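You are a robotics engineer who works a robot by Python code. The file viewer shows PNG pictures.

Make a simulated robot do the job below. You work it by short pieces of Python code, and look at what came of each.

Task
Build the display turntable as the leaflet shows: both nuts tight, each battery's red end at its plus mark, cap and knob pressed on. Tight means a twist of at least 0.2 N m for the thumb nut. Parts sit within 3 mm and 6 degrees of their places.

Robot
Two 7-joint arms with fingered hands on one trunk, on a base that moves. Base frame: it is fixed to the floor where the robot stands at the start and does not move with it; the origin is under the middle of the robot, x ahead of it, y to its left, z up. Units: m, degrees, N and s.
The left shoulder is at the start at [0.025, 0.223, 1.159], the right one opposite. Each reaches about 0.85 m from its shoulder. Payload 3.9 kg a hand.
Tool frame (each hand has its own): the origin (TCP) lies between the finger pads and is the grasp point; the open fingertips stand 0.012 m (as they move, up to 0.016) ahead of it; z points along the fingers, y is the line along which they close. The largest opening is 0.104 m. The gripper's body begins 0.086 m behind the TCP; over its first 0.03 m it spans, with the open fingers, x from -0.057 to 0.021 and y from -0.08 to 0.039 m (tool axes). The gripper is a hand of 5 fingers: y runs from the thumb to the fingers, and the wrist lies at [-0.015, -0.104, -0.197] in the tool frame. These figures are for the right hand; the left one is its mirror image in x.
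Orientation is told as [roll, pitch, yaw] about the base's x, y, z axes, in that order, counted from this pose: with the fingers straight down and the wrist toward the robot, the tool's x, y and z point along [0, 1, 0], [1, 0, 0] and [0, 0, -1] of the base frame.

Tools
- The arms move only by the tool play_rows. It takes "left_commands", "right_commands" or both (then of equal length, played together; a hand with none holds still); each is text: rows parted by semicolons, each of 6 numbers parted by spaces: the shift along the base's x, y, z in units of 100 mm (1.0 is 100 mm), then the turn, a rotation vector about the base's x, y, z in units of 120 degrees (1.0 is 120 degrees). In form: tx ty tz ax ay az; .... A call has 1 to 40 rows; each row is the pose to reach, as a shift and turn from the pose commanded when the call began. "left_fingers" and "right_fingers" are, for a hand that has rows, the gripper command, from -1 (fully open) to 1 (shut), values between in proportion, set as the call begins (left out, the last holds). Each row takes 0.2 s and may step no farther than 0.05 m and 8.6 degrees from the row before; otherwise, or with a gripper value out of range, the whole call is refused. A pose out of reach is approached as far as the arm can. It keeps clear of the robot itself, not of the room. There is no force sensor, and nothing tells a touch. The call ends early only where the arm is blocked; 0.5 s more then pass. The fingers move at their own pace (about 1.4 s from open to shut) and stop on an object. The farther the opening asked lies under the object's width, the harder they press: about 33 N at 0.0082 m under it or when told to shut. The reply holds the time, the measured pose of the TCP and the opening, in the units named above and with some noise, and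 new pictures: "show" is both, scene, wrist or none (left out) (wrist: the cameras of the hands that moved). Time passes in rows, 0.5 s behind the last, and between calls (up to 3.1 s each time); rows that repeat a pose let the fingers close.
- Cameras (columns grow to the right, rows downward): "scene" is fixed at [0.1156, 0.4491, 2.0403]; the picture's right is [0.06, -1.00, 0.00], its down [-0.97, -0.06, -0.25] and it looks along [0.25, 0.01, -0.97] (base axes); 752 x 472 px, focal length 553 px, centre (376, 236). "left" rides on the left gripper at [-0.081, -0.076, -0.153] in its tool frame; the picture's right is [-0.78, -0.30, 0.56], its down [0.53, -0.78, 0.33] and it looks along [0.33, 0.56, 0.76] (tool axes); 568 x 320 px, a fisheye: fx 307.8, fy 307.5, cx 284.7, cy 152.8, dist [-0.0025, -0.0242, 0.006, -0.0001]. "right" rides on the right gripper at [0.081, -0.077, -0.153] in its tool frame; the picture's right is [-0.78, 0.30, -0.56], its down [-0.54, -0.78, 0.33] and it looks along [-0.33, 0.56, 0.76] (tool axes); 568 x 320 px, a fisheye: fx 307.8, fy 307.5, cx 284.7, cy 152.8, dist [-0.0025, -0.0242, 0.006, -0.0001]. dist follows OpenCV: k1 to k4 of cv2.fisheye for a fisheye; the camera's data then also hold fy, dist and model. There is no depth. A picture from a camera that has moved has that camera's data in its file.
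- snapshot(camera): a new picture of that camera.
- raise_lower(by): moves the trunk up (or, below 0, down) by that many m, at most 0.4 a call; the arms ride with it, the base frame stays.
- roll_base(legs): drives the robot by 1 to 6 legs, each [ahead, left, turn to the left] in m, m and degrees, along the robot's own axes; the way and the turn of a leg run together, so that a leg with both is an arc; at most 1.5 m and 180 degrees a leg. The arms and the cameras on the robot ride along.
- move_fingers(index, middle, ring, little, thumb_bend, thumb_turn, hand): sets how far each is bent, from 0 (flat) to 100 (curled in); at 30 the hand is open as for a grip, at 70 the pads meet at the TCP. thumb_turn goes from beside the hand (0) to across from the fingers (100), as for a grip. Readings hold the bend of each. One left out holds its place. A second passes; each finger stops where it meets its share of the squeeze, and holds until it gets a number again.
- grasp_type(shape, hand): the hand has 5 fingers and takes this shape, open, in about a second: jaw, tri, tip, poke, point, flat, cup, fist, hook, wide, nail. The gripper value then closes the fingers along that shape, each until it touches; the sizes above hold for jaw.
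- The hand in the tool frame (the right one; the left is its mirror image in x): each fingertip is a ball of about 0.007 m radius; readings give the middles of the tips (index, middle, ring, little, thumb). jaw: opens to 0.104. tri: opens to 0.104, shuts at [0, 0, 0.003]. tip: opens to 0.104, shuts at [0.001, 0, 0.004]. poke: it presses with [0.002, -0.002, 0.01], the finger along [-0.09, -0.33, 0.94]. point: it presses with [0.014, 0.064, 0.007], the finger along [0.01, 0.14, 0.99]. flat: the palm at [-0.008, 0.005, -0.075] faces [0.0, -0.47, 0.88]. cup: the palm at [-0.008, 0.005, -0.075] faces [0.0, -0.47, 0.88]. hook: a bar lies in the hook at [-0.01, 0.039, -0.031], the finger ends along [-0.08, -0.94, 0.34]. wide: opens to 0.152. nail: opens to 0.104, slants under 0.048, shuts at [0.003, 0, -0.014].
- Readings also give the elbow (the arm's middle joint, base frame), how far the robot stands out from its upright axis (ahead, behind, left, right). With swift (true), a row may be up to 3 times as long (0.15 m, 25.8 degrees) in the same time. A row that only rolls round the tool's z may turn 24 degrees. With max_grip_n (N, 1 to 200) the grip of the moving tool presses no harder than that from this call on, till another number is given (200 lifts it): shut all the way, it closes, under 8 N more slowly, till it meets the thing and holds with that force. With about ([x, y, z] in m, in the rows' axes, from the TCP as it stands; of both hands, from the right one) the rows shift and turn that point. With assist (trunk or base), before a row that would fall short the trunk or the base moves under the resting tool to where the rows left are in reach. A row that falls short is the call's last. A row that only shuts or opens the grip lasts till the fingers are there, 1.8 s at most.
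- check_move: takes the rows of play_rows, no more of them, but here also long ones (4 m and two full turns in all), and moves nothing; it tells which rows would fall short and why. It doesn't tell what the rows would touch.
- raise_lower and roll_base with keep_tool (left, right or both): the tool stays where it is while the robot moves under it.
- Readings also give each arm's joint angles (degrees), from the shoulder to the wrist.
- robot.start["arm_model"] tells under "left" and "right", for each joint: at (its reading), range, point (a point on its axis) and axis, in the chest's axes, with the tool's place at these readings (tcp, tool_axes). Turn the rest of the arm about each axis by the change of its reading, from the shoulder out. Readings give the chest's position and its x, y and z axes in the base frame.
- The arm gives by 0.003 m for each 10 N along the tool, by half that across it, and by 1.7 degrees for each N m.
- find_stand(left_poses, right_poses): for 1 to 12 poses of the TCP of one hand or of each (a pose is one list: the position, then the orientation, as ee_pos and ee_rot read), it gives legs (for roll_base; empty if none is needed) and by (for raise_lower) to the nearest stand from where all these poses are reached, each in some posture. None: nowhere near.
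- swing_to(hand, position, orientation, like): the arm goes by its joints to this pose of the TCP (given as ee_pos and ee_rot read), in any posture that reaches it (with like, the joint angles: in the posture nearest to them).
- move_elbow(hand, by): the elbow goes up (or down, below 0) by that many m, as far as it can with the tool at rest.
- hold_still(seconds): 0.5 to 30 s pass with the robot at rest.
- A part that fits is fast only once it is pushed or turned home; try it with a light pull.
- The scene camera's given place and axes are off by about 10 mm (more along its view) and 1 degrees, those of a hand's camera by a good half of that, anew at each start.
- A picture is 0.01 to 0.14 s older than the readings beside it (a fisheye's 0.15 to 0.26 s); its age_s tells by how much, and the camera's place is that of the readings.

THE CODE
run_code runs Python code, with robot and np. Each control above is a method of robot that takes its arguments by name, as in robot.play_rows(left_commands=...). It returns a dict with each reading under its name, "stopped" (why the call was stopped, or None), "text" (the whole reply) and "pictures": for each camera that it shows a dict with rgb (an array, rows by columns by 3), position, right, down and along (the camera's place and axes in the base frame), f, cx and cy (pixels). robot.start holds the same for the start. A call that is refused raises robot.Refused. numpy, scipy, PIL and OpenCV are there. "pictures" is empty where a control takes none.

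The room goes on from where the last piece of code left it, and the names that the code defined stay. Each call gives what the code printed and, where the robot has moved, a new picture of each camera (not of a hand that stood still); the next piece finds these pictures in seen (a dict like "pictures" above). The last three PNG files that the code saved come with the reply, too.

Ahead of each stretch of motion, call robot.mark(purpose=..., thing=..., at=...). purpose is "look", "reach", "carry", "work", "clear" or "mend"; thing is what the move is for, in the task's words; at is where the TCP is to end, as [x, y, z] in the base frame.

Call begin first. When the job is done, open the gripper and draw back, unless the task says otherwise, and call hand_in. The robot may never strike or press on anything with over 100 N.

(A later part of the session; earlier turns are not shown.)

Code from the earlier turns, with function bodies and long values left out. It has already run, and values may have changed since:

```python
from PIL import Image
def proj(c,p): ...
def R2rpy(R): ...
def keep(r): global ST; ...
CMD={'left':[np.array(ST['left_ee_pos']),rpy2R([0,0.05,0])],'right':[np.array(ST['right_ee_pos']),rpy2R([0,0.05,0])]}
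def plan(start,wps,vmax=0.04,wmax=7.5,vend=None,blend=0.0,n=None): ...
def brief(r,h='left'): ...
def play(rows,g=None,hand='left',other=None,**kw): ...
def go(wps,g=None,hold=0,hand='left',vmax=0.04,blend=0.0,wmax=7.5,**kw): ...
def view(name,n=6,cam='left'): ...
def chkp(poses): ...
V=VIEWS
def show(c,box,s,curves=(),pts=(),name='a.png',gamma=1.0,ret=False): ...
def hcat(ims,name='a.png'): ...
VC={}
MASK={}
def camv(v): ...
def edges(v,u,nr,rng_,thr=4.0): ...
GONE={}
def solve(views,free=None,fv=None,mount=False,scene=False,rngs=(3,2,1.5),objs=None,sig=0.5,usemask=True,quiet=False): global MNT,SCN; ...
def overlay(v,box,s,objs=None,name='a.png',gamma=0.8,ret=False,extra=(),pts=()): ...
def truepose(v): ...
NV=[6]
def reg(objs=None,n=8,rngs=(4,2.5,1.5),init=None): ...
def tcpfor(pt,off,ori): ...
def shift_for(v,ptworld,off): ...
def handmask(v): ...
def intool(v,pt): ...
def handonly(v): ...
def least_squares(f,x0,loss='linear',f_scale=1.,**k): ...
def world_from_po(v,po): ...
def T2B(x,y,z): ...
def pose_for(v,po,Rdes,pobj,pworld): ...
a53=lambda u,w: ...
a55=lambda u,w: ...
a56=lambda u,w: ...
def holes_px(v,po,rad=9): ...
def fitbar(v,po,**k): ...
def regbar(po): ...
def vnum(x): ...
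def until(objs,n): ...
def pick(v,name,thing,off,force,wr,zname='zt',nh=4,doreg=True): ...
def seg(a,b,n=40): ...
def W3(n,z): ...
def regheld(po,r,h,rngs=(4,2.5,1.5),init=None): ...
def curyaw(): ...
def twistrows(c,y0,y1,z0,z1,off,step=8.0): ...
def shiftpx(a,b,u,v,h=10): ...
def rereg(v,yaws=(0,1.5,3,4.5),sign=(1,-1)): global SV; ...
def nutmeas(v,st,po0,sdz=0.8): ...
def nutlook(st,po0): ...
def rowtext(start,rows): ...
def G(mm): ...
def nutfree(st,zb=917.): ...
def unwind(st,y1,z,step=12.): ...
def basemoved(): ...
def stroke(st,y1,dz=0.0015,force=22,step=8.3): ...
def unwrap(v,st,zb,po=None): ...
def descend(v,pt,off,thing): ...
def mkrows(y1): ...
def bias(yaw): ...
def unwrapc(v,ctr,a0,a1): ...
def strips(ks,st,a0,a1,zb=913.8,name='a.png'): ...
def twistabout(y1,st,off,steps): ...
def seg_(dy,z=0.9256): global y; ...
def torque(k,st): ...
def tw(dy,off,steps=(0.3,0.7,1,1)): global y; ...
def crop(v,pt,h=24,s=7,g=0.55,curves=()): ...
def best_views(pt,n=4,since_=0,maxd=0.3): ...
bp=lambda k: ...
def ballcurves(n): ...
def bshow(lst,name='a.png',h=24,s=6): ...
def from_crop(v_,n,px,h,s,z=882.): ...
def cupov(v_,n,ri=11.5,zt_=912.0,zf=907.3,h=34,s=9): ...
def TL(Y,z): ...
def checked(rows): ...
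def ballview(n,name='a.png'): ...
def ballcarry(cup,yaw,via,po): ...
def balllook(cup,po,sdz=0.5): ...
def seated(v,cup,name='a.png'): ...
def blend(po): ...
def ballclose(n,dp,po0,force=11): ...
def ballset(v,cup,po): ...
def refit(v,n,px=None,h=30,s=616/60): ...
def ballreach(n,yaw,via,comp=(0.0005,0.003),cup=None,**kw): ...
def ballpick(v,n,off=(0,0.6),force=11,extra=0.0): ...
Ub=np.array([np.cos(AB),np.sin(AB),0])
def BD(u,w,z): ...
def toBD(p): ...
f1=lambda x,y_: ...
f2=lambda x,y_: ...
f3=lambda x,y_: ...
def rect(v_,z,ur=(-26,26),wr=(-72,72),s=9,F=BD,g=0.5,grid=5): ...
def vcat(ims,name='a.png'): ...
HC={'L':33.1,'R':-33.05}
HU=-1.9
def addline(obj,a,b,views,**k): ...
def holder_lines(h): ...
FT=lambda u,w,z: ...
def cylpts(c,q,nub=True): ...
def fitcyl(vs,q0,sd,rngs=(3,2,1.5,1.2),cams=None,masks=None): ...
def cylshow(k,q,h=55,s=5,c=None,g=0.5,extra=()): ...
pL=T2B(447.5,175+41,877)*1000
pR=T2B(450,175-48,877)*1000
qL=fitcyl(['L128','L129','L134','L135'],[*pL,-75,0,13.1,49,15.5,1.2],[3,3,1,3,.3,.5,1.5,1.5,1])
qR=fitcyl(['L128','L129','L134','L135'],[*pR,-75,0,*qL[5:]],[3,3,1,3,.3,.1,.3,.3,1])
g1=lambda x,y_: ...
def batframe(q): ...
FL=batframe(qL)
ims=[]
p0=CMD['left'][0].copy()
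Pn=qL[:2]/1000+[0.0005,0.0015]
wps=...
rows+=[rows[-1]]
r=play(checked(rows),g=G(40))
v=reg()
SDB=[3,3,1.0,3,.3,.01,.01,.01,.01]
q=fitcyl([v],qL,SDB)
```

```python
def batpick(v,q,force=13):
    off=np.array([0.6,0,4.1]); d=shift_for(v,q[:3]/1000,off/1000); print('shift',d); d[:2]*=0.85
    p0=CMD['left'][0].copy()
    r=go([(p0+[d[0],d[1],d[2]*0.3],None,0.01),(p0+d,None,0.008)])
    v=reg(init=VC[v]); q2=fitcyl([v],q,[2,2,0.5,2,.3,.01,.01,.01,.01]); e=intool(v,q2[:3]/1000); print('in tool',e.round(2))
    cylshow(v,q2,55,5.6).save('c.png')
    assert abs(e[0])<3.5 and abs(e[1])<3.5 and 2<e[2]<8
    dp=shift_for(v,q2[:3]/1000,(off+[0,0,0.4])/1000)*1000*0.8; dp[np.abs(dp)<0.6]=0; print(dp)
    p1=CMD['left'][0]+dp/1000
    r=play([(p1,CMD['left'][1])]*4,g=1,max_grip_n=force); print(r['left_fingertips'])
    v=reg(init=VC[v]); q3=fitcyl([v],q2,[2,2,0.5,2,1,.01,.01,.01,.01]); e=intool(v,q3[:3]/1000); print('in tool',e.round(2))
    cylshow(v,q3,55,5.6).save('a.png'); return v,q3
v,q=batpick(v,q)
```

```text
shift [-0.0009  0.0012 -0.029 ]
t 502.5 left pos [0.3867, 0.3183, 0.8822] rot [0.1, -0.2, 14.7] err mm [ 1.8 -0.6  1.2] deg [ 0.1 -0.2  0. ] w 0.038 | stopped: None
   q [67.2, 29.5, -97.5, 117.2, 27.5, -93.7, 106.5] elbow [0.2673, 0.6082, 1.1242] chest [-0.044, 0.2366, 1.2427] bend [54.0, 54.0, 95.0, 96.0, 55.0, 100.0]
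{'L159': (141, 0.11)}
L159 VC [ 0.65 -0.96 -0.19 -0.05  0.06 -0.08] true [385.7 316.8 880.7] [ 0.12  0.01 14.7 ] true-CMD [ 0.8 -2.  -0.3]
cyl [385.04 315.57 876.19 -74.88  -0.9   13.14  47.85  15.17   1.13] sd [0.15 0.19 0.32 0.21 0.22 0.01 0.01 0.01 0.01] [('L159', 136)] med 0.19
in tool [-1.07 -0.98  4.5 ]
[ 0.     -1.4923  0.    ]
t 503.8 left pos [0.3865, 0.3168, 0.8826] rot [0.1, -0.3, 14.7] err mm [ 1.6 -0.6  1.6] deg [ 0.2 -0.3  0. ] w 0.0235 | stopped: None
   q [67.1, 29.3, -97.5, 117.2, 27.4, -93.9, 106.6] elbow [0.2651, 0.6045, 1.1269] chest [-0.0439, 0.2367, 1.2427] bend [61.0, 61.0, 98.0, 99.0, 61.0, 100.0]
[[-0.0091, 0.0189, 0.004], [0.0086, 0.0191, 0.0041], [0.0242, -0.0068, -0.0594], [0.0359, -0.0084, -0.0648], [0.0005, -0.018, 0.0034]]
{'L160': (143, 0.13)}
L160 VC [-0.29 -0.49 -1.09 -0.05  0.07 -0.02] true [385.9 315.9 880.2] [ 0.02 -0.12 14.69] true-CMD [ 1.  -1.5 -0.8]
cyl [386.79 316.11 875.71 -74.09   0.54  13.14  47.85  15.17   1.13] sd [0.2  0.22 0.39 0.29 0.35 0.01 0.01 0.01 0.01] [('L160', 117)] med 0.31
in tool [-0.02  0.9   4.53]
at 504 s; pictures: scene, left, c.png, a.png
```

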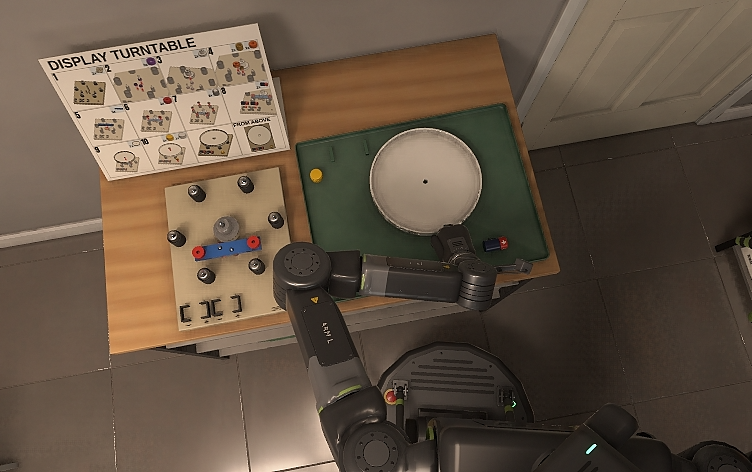

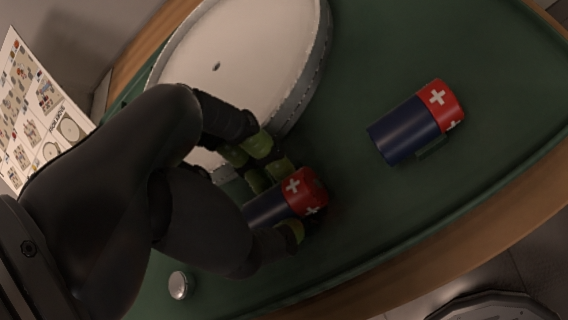

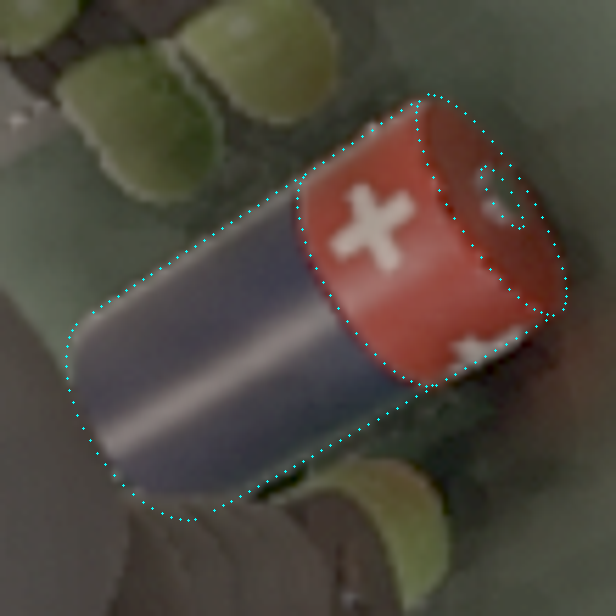

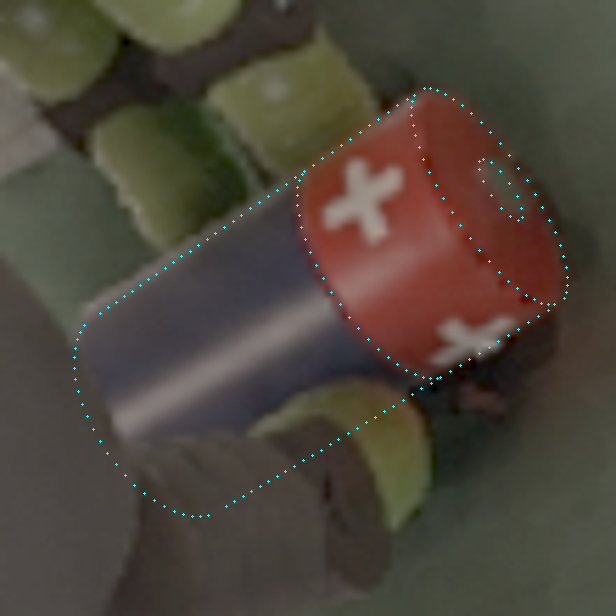

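```python
import inspect
print(CMD['left'][0], brief(ST) if callable(brief) else '')
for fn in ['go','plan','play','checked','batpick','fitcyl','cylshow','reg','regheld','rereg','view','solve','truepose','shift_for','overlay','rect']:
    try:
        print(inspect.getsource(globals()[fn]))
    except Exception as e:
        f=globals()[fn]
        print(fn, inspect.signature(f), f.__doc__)
```

```text
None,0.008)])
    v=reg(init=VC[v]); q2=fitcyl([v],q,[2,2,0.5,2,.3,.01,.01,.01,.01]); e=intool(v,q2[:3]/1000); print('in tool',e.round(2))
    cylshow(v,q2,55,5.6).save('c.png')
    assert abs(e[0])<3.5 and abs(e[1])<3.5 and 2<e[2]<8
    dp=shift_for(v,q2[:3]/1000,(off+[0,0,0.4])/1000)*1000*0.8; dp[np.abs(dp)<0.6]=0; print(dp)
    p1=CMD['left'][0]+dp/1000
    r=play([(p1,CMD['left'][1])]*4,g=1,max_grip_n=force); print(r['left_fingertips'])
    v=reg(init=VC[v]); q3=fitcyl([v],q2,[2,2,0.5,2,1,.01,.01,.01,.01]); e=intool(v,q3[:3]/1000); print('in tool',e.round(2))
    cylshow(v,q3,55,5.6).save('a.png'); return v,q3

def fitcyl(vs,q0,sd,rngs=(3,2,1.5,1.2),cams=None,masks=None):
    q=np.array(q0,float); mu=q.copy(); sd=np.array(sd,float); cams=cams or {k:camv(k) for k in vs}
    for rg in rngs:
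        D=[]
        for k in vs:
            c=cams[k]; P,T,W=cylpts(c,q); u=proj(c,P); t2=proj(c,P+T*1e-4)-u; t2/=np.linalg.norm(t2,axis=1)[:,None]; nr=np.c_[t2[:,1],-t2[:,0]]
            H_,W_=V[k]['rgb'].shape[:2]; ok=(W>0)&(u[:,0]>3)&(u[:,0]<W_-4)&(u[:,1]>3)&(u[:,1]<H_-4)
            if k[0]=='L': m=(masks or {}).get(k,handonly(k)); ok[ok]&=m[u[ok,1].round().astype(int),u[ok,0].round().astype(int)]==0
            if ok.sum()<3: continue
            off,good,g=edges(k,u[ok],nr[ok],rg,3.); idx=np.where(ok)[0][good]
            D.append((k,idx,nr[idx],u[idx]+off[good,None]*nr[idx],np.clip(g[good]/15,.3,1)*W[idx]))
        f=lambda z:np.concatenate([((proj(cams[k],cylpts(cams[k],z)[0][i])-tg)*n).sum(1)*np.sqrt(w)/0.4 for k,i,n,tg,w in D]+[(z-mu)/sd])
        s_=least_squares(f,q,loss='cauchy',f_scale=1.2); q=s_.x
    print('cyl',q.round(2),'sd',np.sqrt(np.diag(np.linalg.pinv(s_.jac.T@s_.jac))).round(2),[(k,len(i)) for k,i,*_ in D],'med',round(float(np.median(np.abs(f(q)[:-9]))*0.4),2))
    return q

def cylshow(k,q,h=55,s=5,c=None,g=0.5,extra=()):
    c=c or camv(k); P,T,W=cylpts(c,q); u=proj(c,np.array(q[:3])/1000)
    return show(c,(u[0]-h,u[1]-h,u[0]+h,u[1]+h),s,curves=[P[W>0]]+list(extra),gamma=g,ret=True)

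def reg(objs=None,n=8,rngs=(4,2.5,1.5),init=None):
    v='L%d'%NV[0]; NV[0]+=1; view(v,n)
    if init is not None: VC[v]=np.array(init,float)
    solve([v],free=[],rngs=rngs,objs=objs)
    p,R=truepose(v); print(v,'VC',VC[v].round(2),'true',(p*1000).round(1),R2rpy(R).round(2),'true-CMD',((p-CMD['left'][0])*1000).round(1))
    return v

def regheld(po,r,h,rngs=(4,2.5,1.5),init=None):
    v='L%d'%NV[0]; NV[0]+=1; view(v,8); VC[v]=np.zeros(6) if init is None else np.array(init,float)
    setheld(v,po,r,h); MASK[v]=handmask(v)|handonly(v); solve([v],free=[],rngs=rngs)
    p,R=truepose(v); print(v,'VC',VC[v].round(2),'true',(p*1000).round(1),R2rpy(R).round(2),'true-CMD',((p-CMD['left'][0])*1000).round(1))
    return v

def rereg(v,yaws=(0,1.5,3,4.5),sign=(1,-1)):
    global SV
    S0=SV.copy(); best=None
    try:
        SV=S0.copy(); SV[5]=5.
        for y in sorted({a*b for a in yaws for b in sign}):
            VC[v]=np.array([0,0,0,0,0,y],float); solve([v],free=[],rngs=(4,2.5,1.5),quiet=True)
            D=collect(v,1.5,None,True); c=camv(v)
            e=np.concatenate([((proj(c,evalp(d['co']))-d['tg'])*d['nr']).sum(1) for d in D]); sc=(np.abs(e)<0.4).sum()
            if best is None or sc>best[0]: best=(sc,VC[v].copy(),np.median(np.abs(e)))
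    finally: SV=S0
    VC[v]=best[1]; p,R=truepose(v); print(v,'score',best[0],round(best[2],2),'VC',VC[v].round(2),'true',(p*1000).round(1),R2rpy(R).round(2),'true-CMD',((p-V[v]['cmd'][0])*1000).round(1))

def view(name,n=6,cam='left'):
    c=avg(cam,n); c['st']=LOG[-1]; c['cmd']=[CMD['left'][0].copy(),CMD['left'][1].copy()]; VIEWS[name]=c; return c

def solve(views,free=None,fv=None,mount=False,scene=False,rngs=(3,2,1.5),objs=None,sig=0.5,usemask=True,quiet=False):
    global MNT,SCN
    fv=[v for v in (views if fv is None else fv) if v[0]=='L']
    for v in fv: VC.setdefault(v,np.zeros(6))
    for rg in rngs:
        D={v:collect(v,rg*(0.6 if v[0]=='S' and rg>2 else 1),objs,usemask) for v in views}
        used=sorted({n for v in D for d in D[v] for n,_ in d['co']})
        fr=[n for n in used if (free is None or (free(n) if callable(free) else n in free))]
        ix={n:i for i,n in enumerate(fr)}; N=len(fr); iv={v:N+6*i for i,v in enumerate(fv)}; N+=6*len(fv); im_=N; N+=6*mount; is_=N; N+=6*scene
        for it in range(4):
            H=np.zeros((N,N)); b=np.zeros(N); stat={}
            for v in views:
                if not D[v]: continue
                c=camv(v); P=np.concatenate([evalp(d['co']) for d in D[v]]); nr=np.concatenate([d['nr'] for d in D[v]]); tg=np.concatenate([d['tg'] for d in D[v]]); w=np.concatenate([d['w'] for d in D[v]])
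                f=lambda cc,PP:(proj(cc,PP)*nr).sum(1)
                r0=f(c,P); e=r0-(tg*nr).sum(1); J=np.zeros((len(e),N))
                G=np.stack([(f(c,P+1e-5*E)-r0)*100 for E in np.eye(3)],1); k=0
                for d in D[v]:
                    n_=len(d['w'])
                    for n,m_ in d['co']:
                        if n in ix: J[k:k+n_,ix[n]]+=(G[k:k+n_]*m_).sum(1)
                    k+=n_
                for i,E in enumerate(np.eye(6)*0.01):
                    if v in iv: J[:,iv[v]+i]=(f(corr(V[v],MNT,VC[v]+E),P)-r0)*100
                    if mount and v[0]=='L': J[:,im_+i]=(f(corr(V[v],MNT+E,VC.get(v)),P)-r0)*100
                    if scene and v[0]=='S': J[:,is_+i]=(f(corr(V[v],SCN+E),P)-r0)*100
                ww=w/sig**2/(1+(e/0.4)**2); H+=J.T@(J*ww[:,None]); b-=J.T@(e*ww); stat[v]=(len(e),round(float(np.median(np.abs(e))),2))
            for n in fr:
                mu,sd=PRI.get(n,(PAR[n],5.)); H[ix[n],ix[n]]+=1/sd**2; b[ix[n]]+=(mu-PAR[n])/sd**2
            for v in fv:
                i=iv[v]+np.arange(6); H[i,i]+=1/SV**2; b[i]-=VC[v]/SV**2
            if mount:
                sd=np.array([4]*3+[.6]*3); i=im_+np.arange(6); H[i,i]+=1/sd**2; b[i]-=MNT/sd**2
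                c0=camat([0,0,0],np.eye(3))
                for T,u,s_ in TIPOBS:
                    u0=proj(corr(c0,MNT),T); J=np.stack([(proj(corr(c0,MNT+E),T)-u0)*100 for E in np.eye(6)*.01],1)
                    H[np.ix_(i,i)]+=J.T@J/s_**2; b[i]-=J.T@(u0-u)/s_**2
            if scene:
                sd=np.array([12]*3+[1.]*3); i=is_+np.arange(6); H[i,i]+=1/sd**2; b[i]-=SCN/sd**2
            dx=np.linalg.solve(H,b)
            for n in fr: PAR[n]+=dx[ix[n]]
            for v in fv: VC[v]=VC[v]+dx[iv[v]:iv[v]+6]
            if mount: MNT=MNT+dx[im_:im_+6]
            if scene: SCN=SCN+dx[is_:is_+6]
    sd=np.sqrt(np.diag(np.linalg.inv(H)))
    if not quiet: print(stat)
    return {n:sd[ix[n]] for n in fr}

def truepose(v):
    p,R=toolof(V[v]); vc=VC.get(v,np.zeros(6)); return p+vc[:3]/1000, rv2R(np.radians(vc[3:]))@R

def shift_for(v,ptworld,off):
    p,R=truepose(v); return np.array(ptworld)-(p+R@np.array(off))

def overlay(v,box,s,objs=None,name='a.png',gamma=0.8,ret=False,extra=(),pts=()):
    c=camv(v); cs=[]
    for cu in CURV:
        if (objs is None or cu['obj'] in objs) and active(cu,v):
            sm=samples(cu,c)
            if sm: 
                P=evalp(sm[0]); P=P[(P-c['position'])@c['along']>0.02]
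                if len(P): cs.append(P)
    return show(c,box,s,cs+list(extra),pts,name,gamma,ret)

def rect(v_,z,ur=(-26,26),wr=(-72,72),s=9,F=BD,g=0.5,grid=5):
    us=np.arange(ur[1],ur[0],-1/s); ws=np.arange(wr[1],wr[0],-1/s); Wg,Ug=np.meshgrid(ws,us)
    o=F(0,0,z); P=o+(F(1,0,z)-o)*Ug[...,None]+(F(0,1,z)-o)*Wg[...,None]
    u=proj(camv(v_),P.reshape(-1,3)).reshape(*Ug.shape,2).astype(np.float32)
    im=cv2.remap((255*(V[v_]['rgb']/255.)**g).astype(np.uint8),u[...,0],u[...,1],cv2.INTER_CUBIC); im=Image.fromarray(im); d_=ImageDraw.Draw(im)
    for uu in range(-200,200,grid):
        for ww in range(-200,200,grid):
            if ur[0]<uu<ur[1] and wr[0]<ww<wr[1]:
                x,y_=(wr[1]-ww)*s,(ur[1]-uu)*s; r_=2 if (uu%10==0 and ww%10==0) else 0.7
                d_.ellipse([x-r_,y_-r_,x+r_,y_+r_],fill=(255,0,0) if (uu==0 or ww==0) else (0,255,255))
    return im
at 504 s; pictures: none, as the robot has not moved
```

```python
print(v,q,SDB)
Image.fromarray(V[v]['rgb']).resize((1136,640),Image.BICUBIC).save('a.png')
```

```text
L160 [386.788  316.1056 875.7057 -74.0896   0.5435  13.1411  47.8518  15.1676
   1.1306] [3, 3, 1.0, 3, 0.3, 0.01, 0.01, 0.01, 0.01]
at 504 s; pictures: a.png
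```

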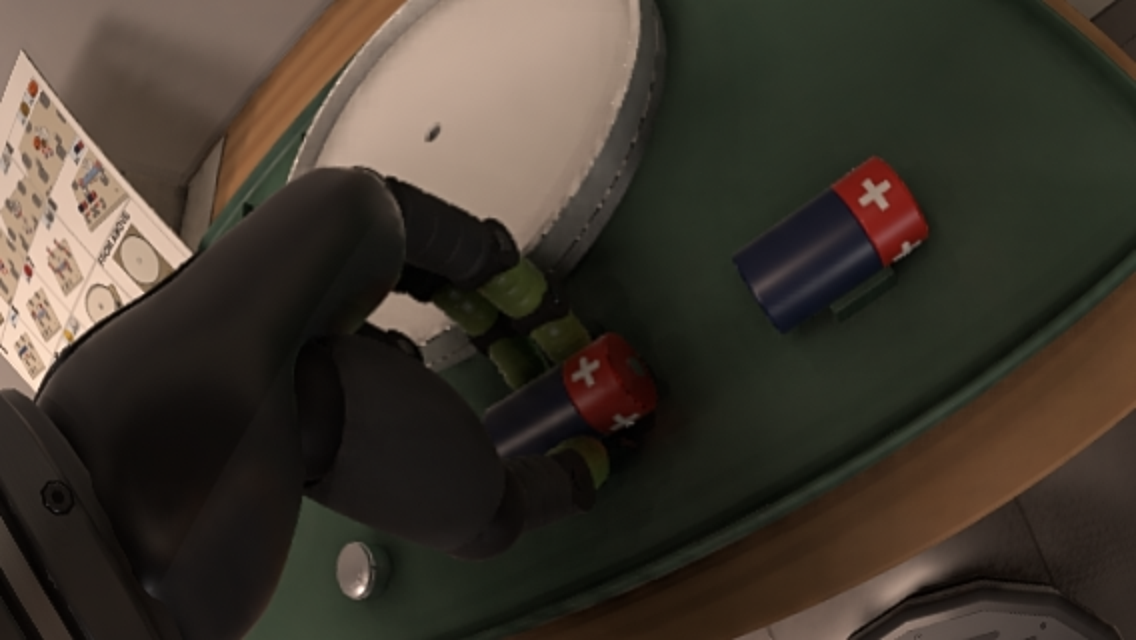

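```python
tgtL=BD(HU,HC['L']+0.8,894.9); tgtR=BD(HU,HC['R']+0.8,894.9); print(tgtL,tgtR)
vgrip=v; qgrip=q.copy()
robot.mark(purpose="carry",thing="left battery",at=[float(tgtL[0]),float(tgtL[1]),0.906])
p0=CMD['left'][0].copy()
r=go([(p0+[0,0,0.012],None,0.006),(p0+[0,0,0.04],None,0.015)])
print(r['left_fingertips'])
def batheld(v_prev,q_prev,init=None):
    # battery pose carried along with the tool
    p,R=truepose(v_prev); e=R.T@(q_prev[:3]/1000-p)
    a=np.array([np.cos(np.radians(q_prev[3]))*np.cos(np.radians(q_prev[4])),np.sin(np.radians(q_prev[3]))*np.cos(np.radians(q_prev[4])),np.sin(np.radians(q_prev[4]))]); at=R.T@a
    v='L%d'%NV[0]; NV[0]+=1; view(v,8); VC[v]=np.array(VC[v_prev] if init is None else init,float)
    def carried():
        p,R=truepose(v); aw=R@at; return np.r_[(p+R@e)*1000,np.degrees(np.arctan2(aw[1],aw[0])),np.degrees(np.arcsin(aw[2])),q_prev[5:]]
    qq=carried(); qb=qq.copy(); qb[5]+=2; qb[6]+=4
    V[v]['held']=proj(camv(v),cylpts(camv(v),qb)[0]); MASK.pop(v,None); MASK[v]=handmask(v)|handonly(v)
    solve([v],free=[],rngs=(4,2.5,1.5))
    p,R=truepose(v); print(v,'VC',VC[v].round(2),'true',(p*1000).round(1),R2rpy(R).round(2),'true-CMD',((p-CMD['left'][0])*1000).round(1))
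    qq=fitcyl([v],carried(),[1.5,1.5,1.5,3,3,.01,.01,.01,.01],rngs=(4,3,2,1.5,1.2)); print('in tool',intool(v,qq[:3]/1000).round(2),'was',(e*1000).round(2))
    return v,qq
GONE['batL']=len(V)
v,q=batheld(v,q)
cylshow(v,q,55,5.6).save('a.png')
```

```text
[0.2239 0.8579 0.8949] [0.24   0.7938 0.8949]
t 505.4 left pos [0.3837, 0.317, 0.9219] rot [0.2, -0.2, 14.8] err mm [-1.2 -0.4  0.9] deg [ 0.2 -0.1  0.1] w 0.0204 | stopped: None
   q [71.2, 29.9, -94.6, 121.3, 32.8, -97.8, 105.8] elbow [0.2733, 0.6075, 1.1437] chest [-0.0437, 0.2377, 1.2411] bend [62.0, 62.0, 100.0, 100.0, 62.0, 100.0]
[[-0.0089, 0.0167, 0.0034], [0.0086, 0.0172, 0.0033], [0.0248, -0.0042, -0.0659], [0.0375, -0.0049, -0.0699], [-0.0002, -0.0171, 0.0025]]
{'L161': (193, 0.15)}
L161 VC [-0.5  -1.01 -1.97 -0.14  0.16 -0.05] true [383.6 316.  919.6] [ 0.04  0.07 14.62] true-CMD [-1.3 -1.4 -1.4]
cyl [385.62 316.75 912.65 -78.24   2.55  13.14  47.85  15.17   1.13] sd [0.22 0.24 0.45 0.28 0.3  0.01 0.01 0.01 0.01] [('L161', 123)] med 0.17
in tool [0.22 2.13 6.93] was [-0.02  0.9   4.53]
at 505 s; pictures: scene, left, a.png
```

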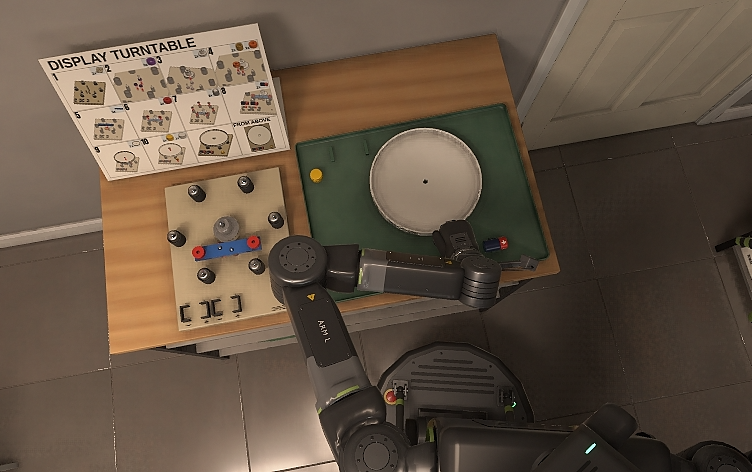

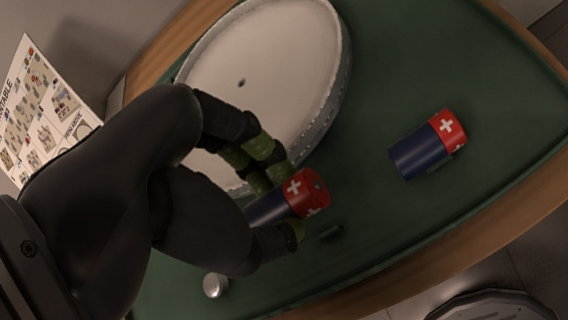

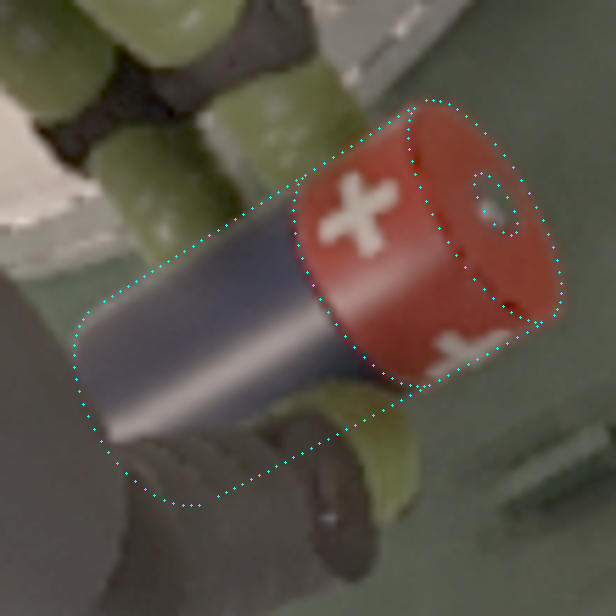

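```python
s=robot.snapshot(camera='left'); print({k:s[k] for k in s if k in ('time_s','left_gripper_width','left_fingertips','left_bend')})
v2,q2=batheld(v,q)
hcat([cylshow(vgrip,qgrip,55,4),cylshow(v,q,55,4),cylshow(v2,q2,55,4)]).save('a.png')
```

```text
{}
{'L162': (194, 0.15)}
L162 VC [-0.5  -1.01 -1.97 -0.14  0.16 -0.05] true [383.6 316.  919.6] [ 0.04  0.07 14.62] true-CMD [-1.3 -1.4 -1.4]
cyl [385.96 317.11 911.91 -78.43   2.64  13.14  47.85  15.17   1.13] sd [0.21 0.24 0.44 0.28 0.3  0.01 0.01 0.01 0.01] [('L162', 125)] med 0.17
in tool [0.47 2.56 7.66] was [0.22 2.13 6.93]
Traceback (most recent call last):
  File "code200", line 4, in <module>
    hcat([cylshow(vgrip,qgrip,55,4),cylshow(v,q,55,4),cylshow(v2,q2,55,4)]).save('a.png')
    ^^^^^^^^^^^^^^^^^^^^^^^^^^^^^^^^^^^^^^^^^^^^^^^^^^^^^^^^^^^^^^^^^^^^^^^^^^^^
AttributeError: 'NoneType' object has no attribute 'save'
at 505 s; pictures: a.png
```

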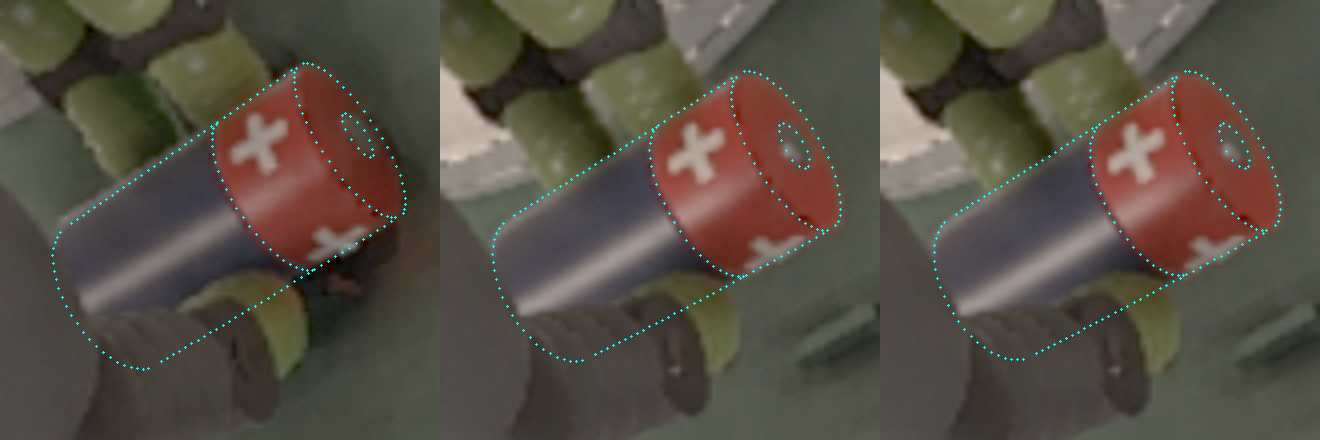

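```python
rows=checked(plan(CMD['left'],[((0.325,0.54,0.925),14.4)],vmax=0.045))
r=play(rows); print(r['left_fingertips'])
v,q=batheld(v2,q2)
hcat([cylshow(v2,q2,55,5),cylshow(v,q,55,5)])
```

```text
t 508.1 left pos [0.3251, 0.5391, 0.926] rot [0.1, -0.3, 14.7] err mm [ 0.1 -0.9  1. ] deg [ 0.2 -0.3  0.3] w 0.0204 | stopped: None
   q [68.9, 78.2, -97.5, 138.5, 26.4, -71.3, 90.3] elbow [0.0766, 0.7768, 1.2091] chest [-0.0446, 0.2383, 1.2433] bend [62.0, 63.0, 100.0, 100.0, 62.0, 100.0]
[[-0.0089, 0.0167, 0.0034], [0.0095, 0.0154, 0.0028], [0.0248, -0.0042, -0.0659], [0.0375, -0.0049, -0.0699], [-0.0009, -0.0167, 0.0028]]
{'L163': (247, 0.15)}
L163 VC [ 0.14 -0.64 -0.56  0.01 -0.04  0.11] true [322.6 537.4 925. ] [ 0.01 -0.08 14.84] true-CMD [-2.4 -2.6  0. ]
cyl [323.93 537.29 918.96 -74.78   0.29  13.14  47.85  15.17   1.13] sd [0.2  0.23 0.41 0.25 0.28 0.01 0.01 0.01 0.01] [('L163', 133)] med 0.18
in tool [-0.41  1.25  6.06] was [0.47 2.56 7.66]
at 508 s; pictures: scene, left, a.png
```

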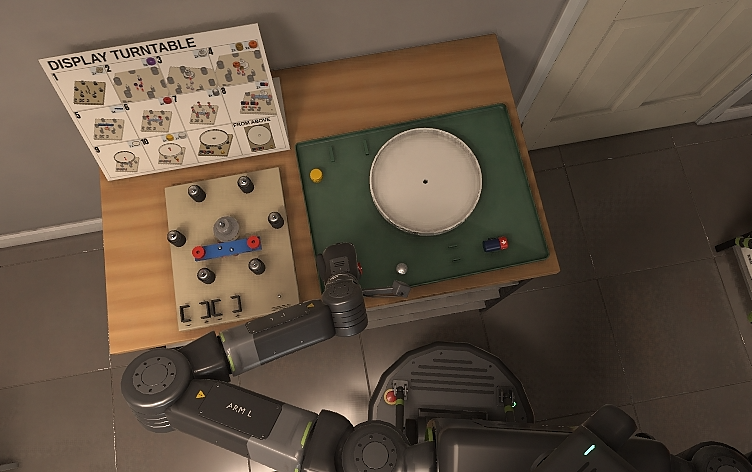

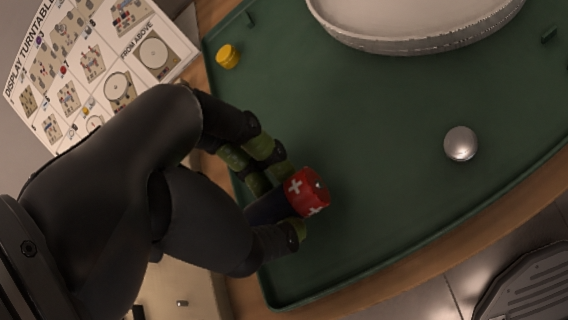

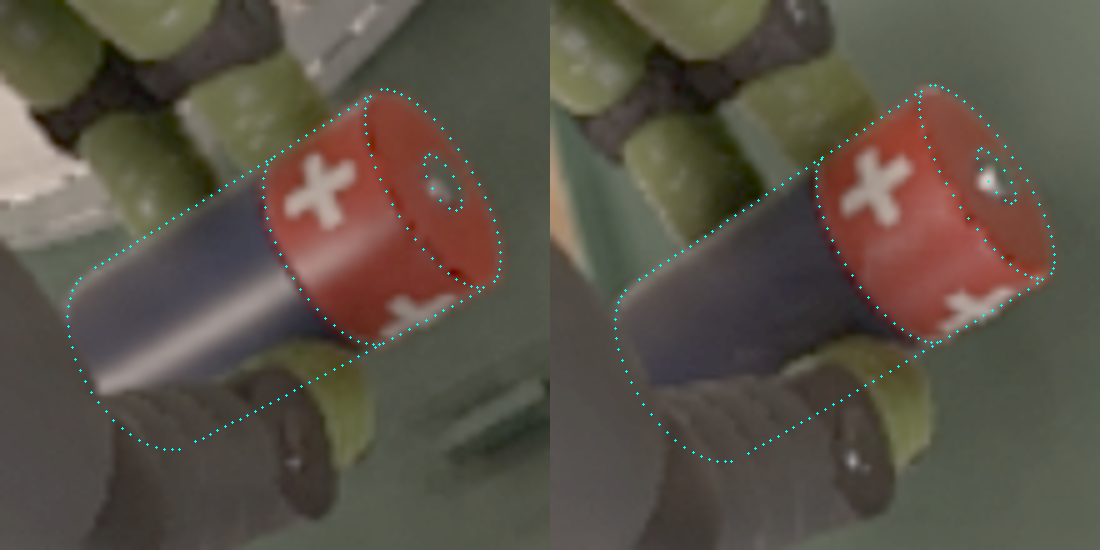

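```python
e=intool(v,q[:3]/1000); print(e)
hov=tcpfor(tgtL,[e[0]/1000,0.5e-3,0],14.1); hov[2]=0.922; hov[:2]+=[0.002,0.002]
rows=checked(plan(CMD['left'],[((0.262,0.74,0.932),14.1),(hov+[0.002,-0.012,0.004],14.1,0.035),(hov,14.1,0.01)],vmax=0.045)); rows+=[rows[-1]]
r=play(rows); print(r['left_fingertips'])
v,q=batheld(v,q)
hcat([cylshow(v,q,70,5,extra=[]),overlay(v,(220,120,400,300),3.9,ret=True,gamma=0.5)])
print('battery in board frame',toBD(q[:3]/1000),'target',HU,HC['L']+0.8)
```

```text
[-0.4089  1.2496  6.0553]
t 511.2 left pos [0.2245, 0.8606, 0.9223] rot [-0.1, -0.2, 14.3] err mm [-0.8  0.4  0.3] deg [-0.  -0.2  0.2] w 0.0192 | stopped: None
   q [52.5, 114.5, -93.7, 102.9, 101.4, -12.4, -3.7] elbow [-0.0984, 0.7685, 1.3156] chest [-0.0454, 0.239, 1.2424] bend [63.0, 63.0, 100.0, 100.0, 63.0, 100.0]
[[-0.0089, 0.0167, 0.0034], [0.009, 0.0167, 0.0041], [0.0248, -0.0042, -0.0659], [0.0375, -0.0049, -0.0699], [-0.0007, -0.0172, 0.0035]]
{'L164': (628, 0.16)}
L164 VC [ 0.39  0.41 -0.1  -0.08  0.06  0.  ] true [225.  859.9 920.5] [-0.12 -0.08 14.27] true-CMD [-0.3 -0.3 -1.5]
cyl [226.72 861.7  911.83 -76.62   0.89  13.14  47.85  15.17   1.13] sd [0.21 0.24 0.44 0.26 0.31 0.01 0.01 0.01 0.01] [('L164', 116)] med 0.24
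in tool [1.38 2.1  8.69] was [-0.41  1.25  6.06]
battery in board frame [  1.7553  36.8786 911.8281] target -1.9 33.9
at 511 s; pictures: scene, left, a.png
```

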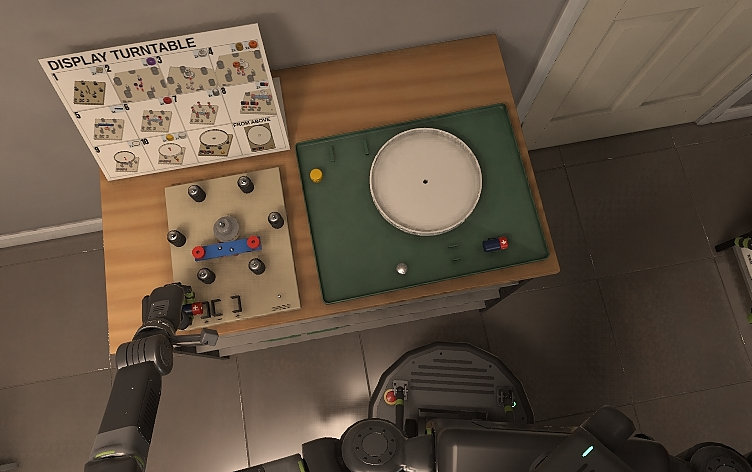

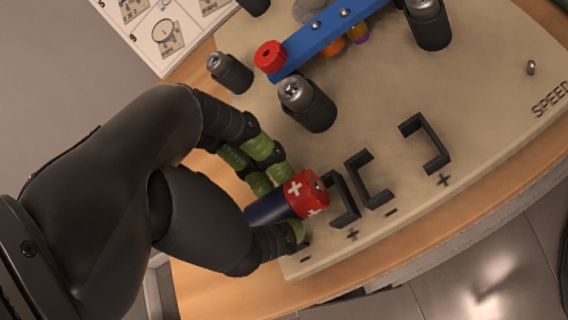

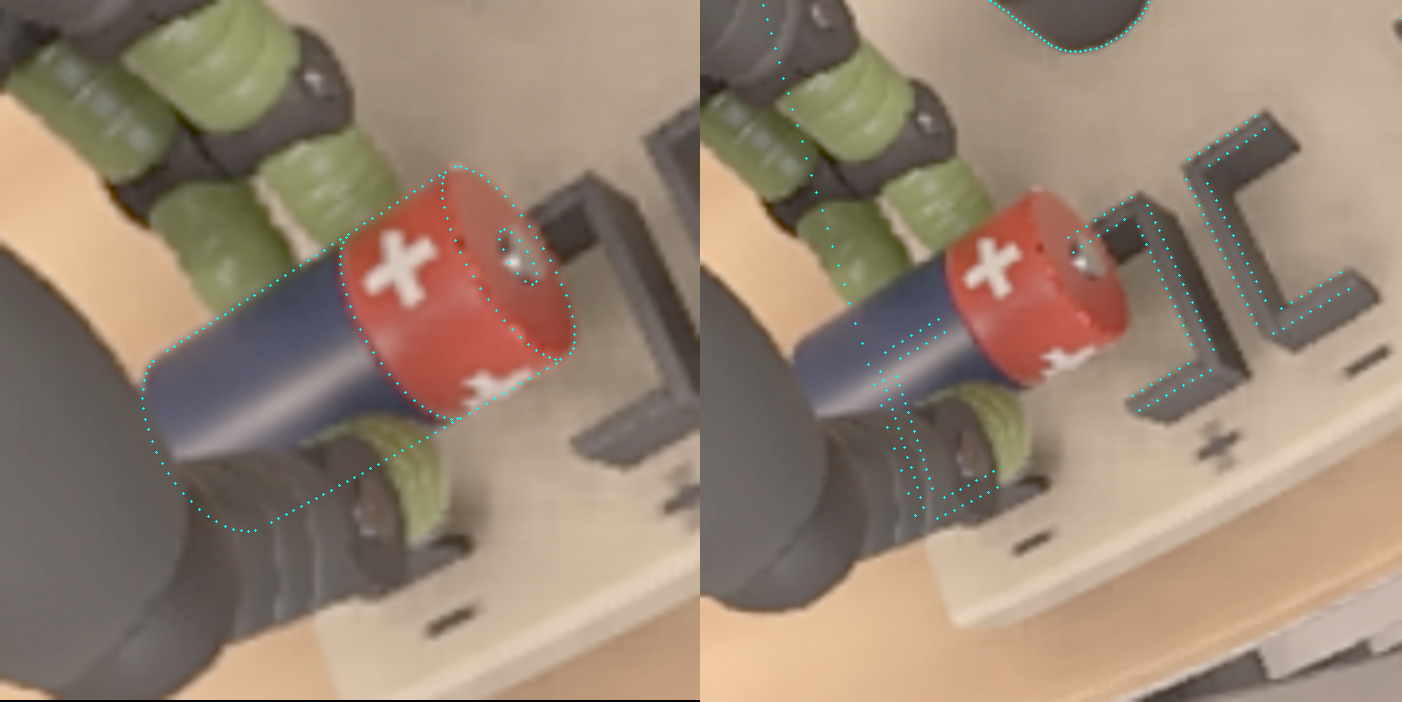

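```python
def batoff(v,q,ybias=0.8,w=0.65):
    e=intool(v,q[:3]/1000); ft=np.array(V[v]['st']['left_fingertips'])*1000; mid=((ft[0,1]+ft[1,1])/2+ft[4,1])/2
    ray_=e-np.array([-81,-76,-153.]); ray_/=np.linalg.norm(ray_)
    t=(mid+0.4-e[1])/ray_[1]*w; o=e+t*ray_; p,R=truepose(v); W=p+R@o/1000
    print('offset',o.round(2),'board',toBD(W).round(2),'heading',round(q[3],1),'pitch',round(q[4],1)); return o,W
o,Wb=batoff(v,q)
dp=tgtL-Wb; dp[2]=0.9108-Wb[2]; print(dp*1000)
p1=CMD['left'][0]+dp
r=go([(p1+[0,0,0.002],None,0.003),(p1,None,0.003)],hold=1)
v,q=batheld(v,q); o,Wb=batoff(v,q)
hcat([cylshow(v,q,70,5,extra=[]),overlay(v,(220,120,400,300),3.9,ret=True,gamma=0.5)])
```

```text
offset [0.04 0.83 6.07] board [  0.49  35.54 914.45] heading -76.6 pitch 0.9
[-1.9168 -2.1775 -3.6505]
t 512.4 left pos [0.224, 0.8578, 0.9191] rot [-0.1, -0.2, 14.2] err mm [ 0.6 -0.2  0.8] deg [-0.  -0.2  0.1] w 0.0192 | stopped: None
   q [51.5, 114.4, -93.7, 103.4, 100.2, -11.4, -2.3] elbow [-0.0979, 0.7694, 1.3157] chest [-0.0453, 0.239, 1.2424] bend [63.0, 63.0, 100.0, 100.0, 63.0, 100.0]
{'L165': (599, 0.15)}
L165 VC [-0.53 -0.2  -0.06 -0.02  0.05  0.16] true [222.4 857.1 919.3] [-0.16 -0.09 14.29] true-CMD [-1. -1.  1.]
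cyl [224.54 859.41 909.62 -77.27   1.37  13.14  47.85  15.17   1.13] sd [0.2  0.23 0.44 0.26 0.33 0.01 0.01 0.01 0.01] [('L165', 115)] med 0.24
in tool [1.77 2.67 9.69] was [1.38 2.1  8.69]
offset [0.04 1.03 6.3 ] board [ -2.55 859.89 913.01] heading -77.3 pitch 1.4
at 512 s; pictures: scene, a.png
```

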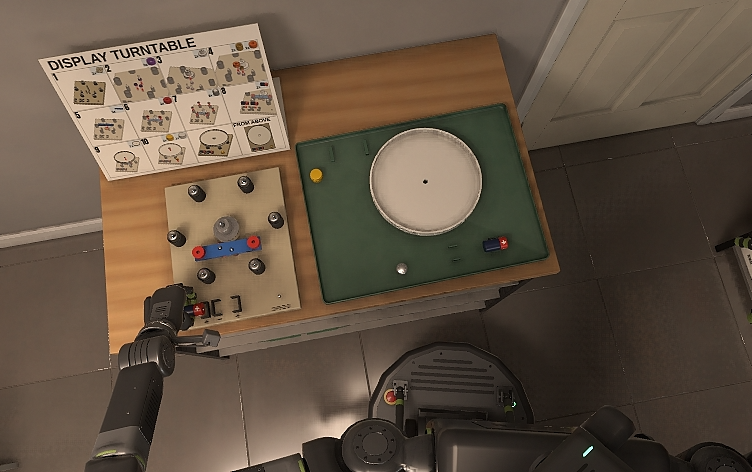

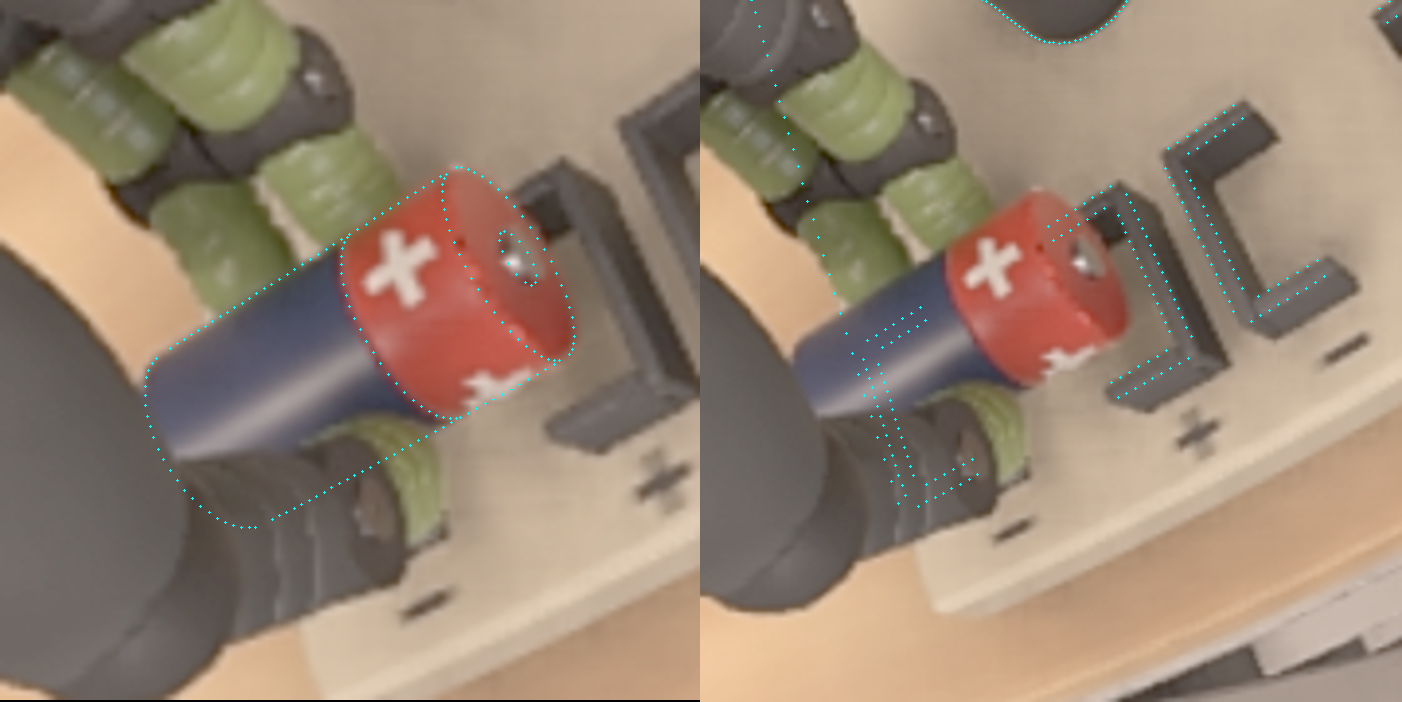

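```python
Wb=np.array([-Ub[1],Ub[0],0.]); print(BD(HU,HC['L']+0.8,894.9),tgtL)
o,Pbat=batoff(v,q); print('target',HU,HC['L']+0.8, (tgtL-Pbat)*1000)
```

```text
[0.2239 0.8579 0.8949] [0.2239 0.8579 0.8949]
offset [0.04 1.03 6.3 ] board [ -2.55  33.47 913.01] heading -77.3 pitch 1.4
target -1.9 33.9 [  0.5272   0.5736 -18.112 ]
at 512 s; pictures: none, as the robot has not moved
```

```python
p1=CMD['left'][0]+np.array([0.5,0.6,-11.7])/1000
r=go([(p1,None,0.003)],hold=1); print(r['left_fingertips'])
v,q=batheld(v,q); o,Pbat=batoff(v,q)
hcat([cylshow(v,q,70,5,extra=[]),overlay(v,(220,120,400,300),3.9,ret=True,gamma=0.5)])
```

```text
t 513.9 left pos [0.2241, 0.8584, 0.9088] rot [-0.1, -0.1, 14.3] err mm [ 0.2 -0.2  2.2] deg [-0.1 -0.1  0.2] w 0.0192 | stopped: None
   q [50.9, 113.1, -94.7, 102.6, 99.5, -9.7, -1.5] elbow [-0.0908, 0.7686, 1.3123] chest [-0.0453, 0.239, 1.2424] bend [62.0, 63.0, 100.0, 100.0, 63.0, 100.0]
[[-0.0089, 0.0167, 0.0034], [0.0086, 0.0172, 0.0038], [0.0248, -0.0042, -0.0659], [0.0375, -0.0049, -0.0699], [-0.0007, -0.0172, 0.0035]]
{'L166': (560, 0.15)}
L166 VC [ 0.61 -0.25  0.17 -0.08  0.04  0.02] true [223.3 857.2 908.5] [-0.15 -0.04 14.27] true-CMD [-0.6 -1.4  1.8]
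cyl [225.26 858.97 899.45 -76.86   0.94  13.13  47.85  15.17   1.13] sd [0.2  0.23 0.41 0.26 0.29 0.01 0.01 0.01 0.01] [('L166', 121)] med 0.26
in tool [1.27 2.32 9.03] was [1.77 2.67 9.69]
offset [-0.13  0.99  6.28] board [ -1.65  33.2  902.2 ] heading -76.9 pitch 0.9
at 514 s; pictures: scene, left, a.png
```

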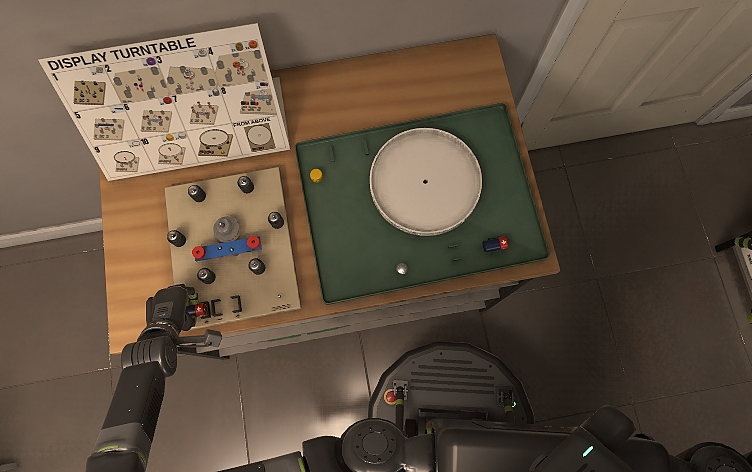

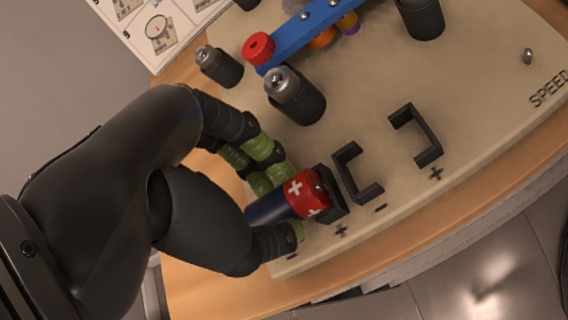

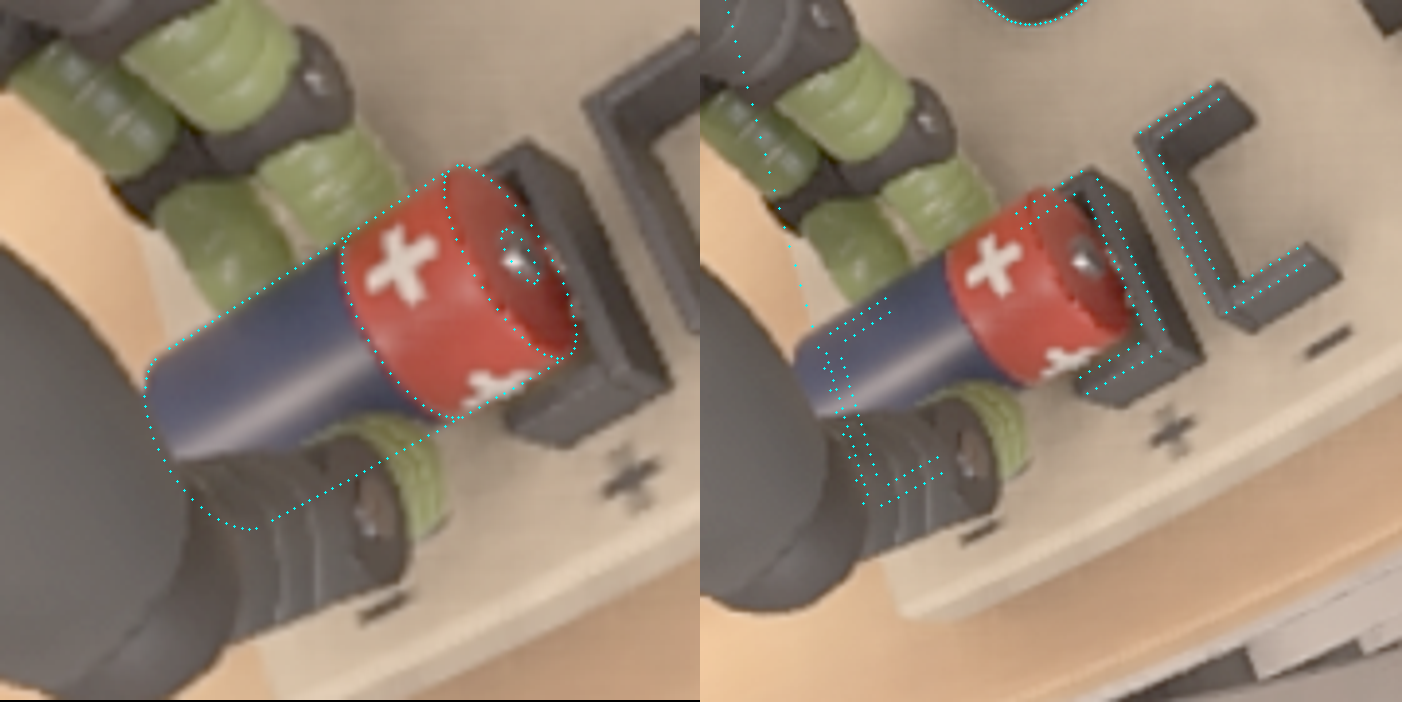

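```python
robot.mark(purpose="clear",thing="left battery",at=[float(CMD['left'][0][0]),float(CMD['left'][0][1]),0.935])
p0=CMD['left'][0].copy(); R0=CMD['left'][1]
rows=[(p0+[0,0,-0.001],R0)]*4+plan([p0+[0,0,-0.001],R0],[(p0+[0,0,0.028],None,0.012)])
rows+=[rows[-1]]
r=play(rows,g=G(38)); print(r['left_fingertips'])
v=reg(init=VC[v])
qs=q.copy(); qs[:3]=tgtL*1000; qs[3:5]=[-75.9,0]; qs[5]=13.1
qs=fitcyl([v],qs,[2,2,2,2,2,.01,.01,.01,.01]); print(toBD(qs[:3]/1000))
hcat([cylshow(v,qs,60,5.8),overlay(v,(220,120,400,300),3.9,ret=True,gamma=0.5)])
```

```text
t 516.0 left pos [0.224, 0.8558, 0.9346] rot [-0.2, -0.3, 14.3] err mm [ 0.1 -2.8 -0. ] deg [-0.1 -0.3  0.2] w 0.0366 | stopped: None
   q [52.2, 116.1, -91.7, 104.4, 101.2, -14.0, -3.0] elbow [-0.1063, 0.7627, 1.3197] chest [-0.0453, 0.2389, 1.2424] bend [55.0, 55.0, 95.0, 96.0, 57.0, 100.0]
[[-0.0095, 0.0262, 0.003], [0.0087, 0.0259, 0.004], [0.0253, -0.0074, -0.0569], [0.0363, -0.0085, -0.0619], [0.0001, -0.0268, 0.0029]]
{'L167': (679, 0.17)}
L167 VC [-0.19 -1.35  0.09  0.03  0.05  0.01] true [223.5 856.2 934.2] [-0.16 -0.07 14.26] true-CMD [-0.4 -2.4 -0.5]
cyl [225.15 860.02 892.14 -75.87  -0.6   13.1   47.85  15.17   1.13] sd [0.15 0.22 0.43 0.22 0.29 0.01 0.01 0.01 0.01] [('L167', 149)] med 0.28
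[ -0.1712  35.6362 892.1358]
at 516 s; pictures: scene, left, a.png
```

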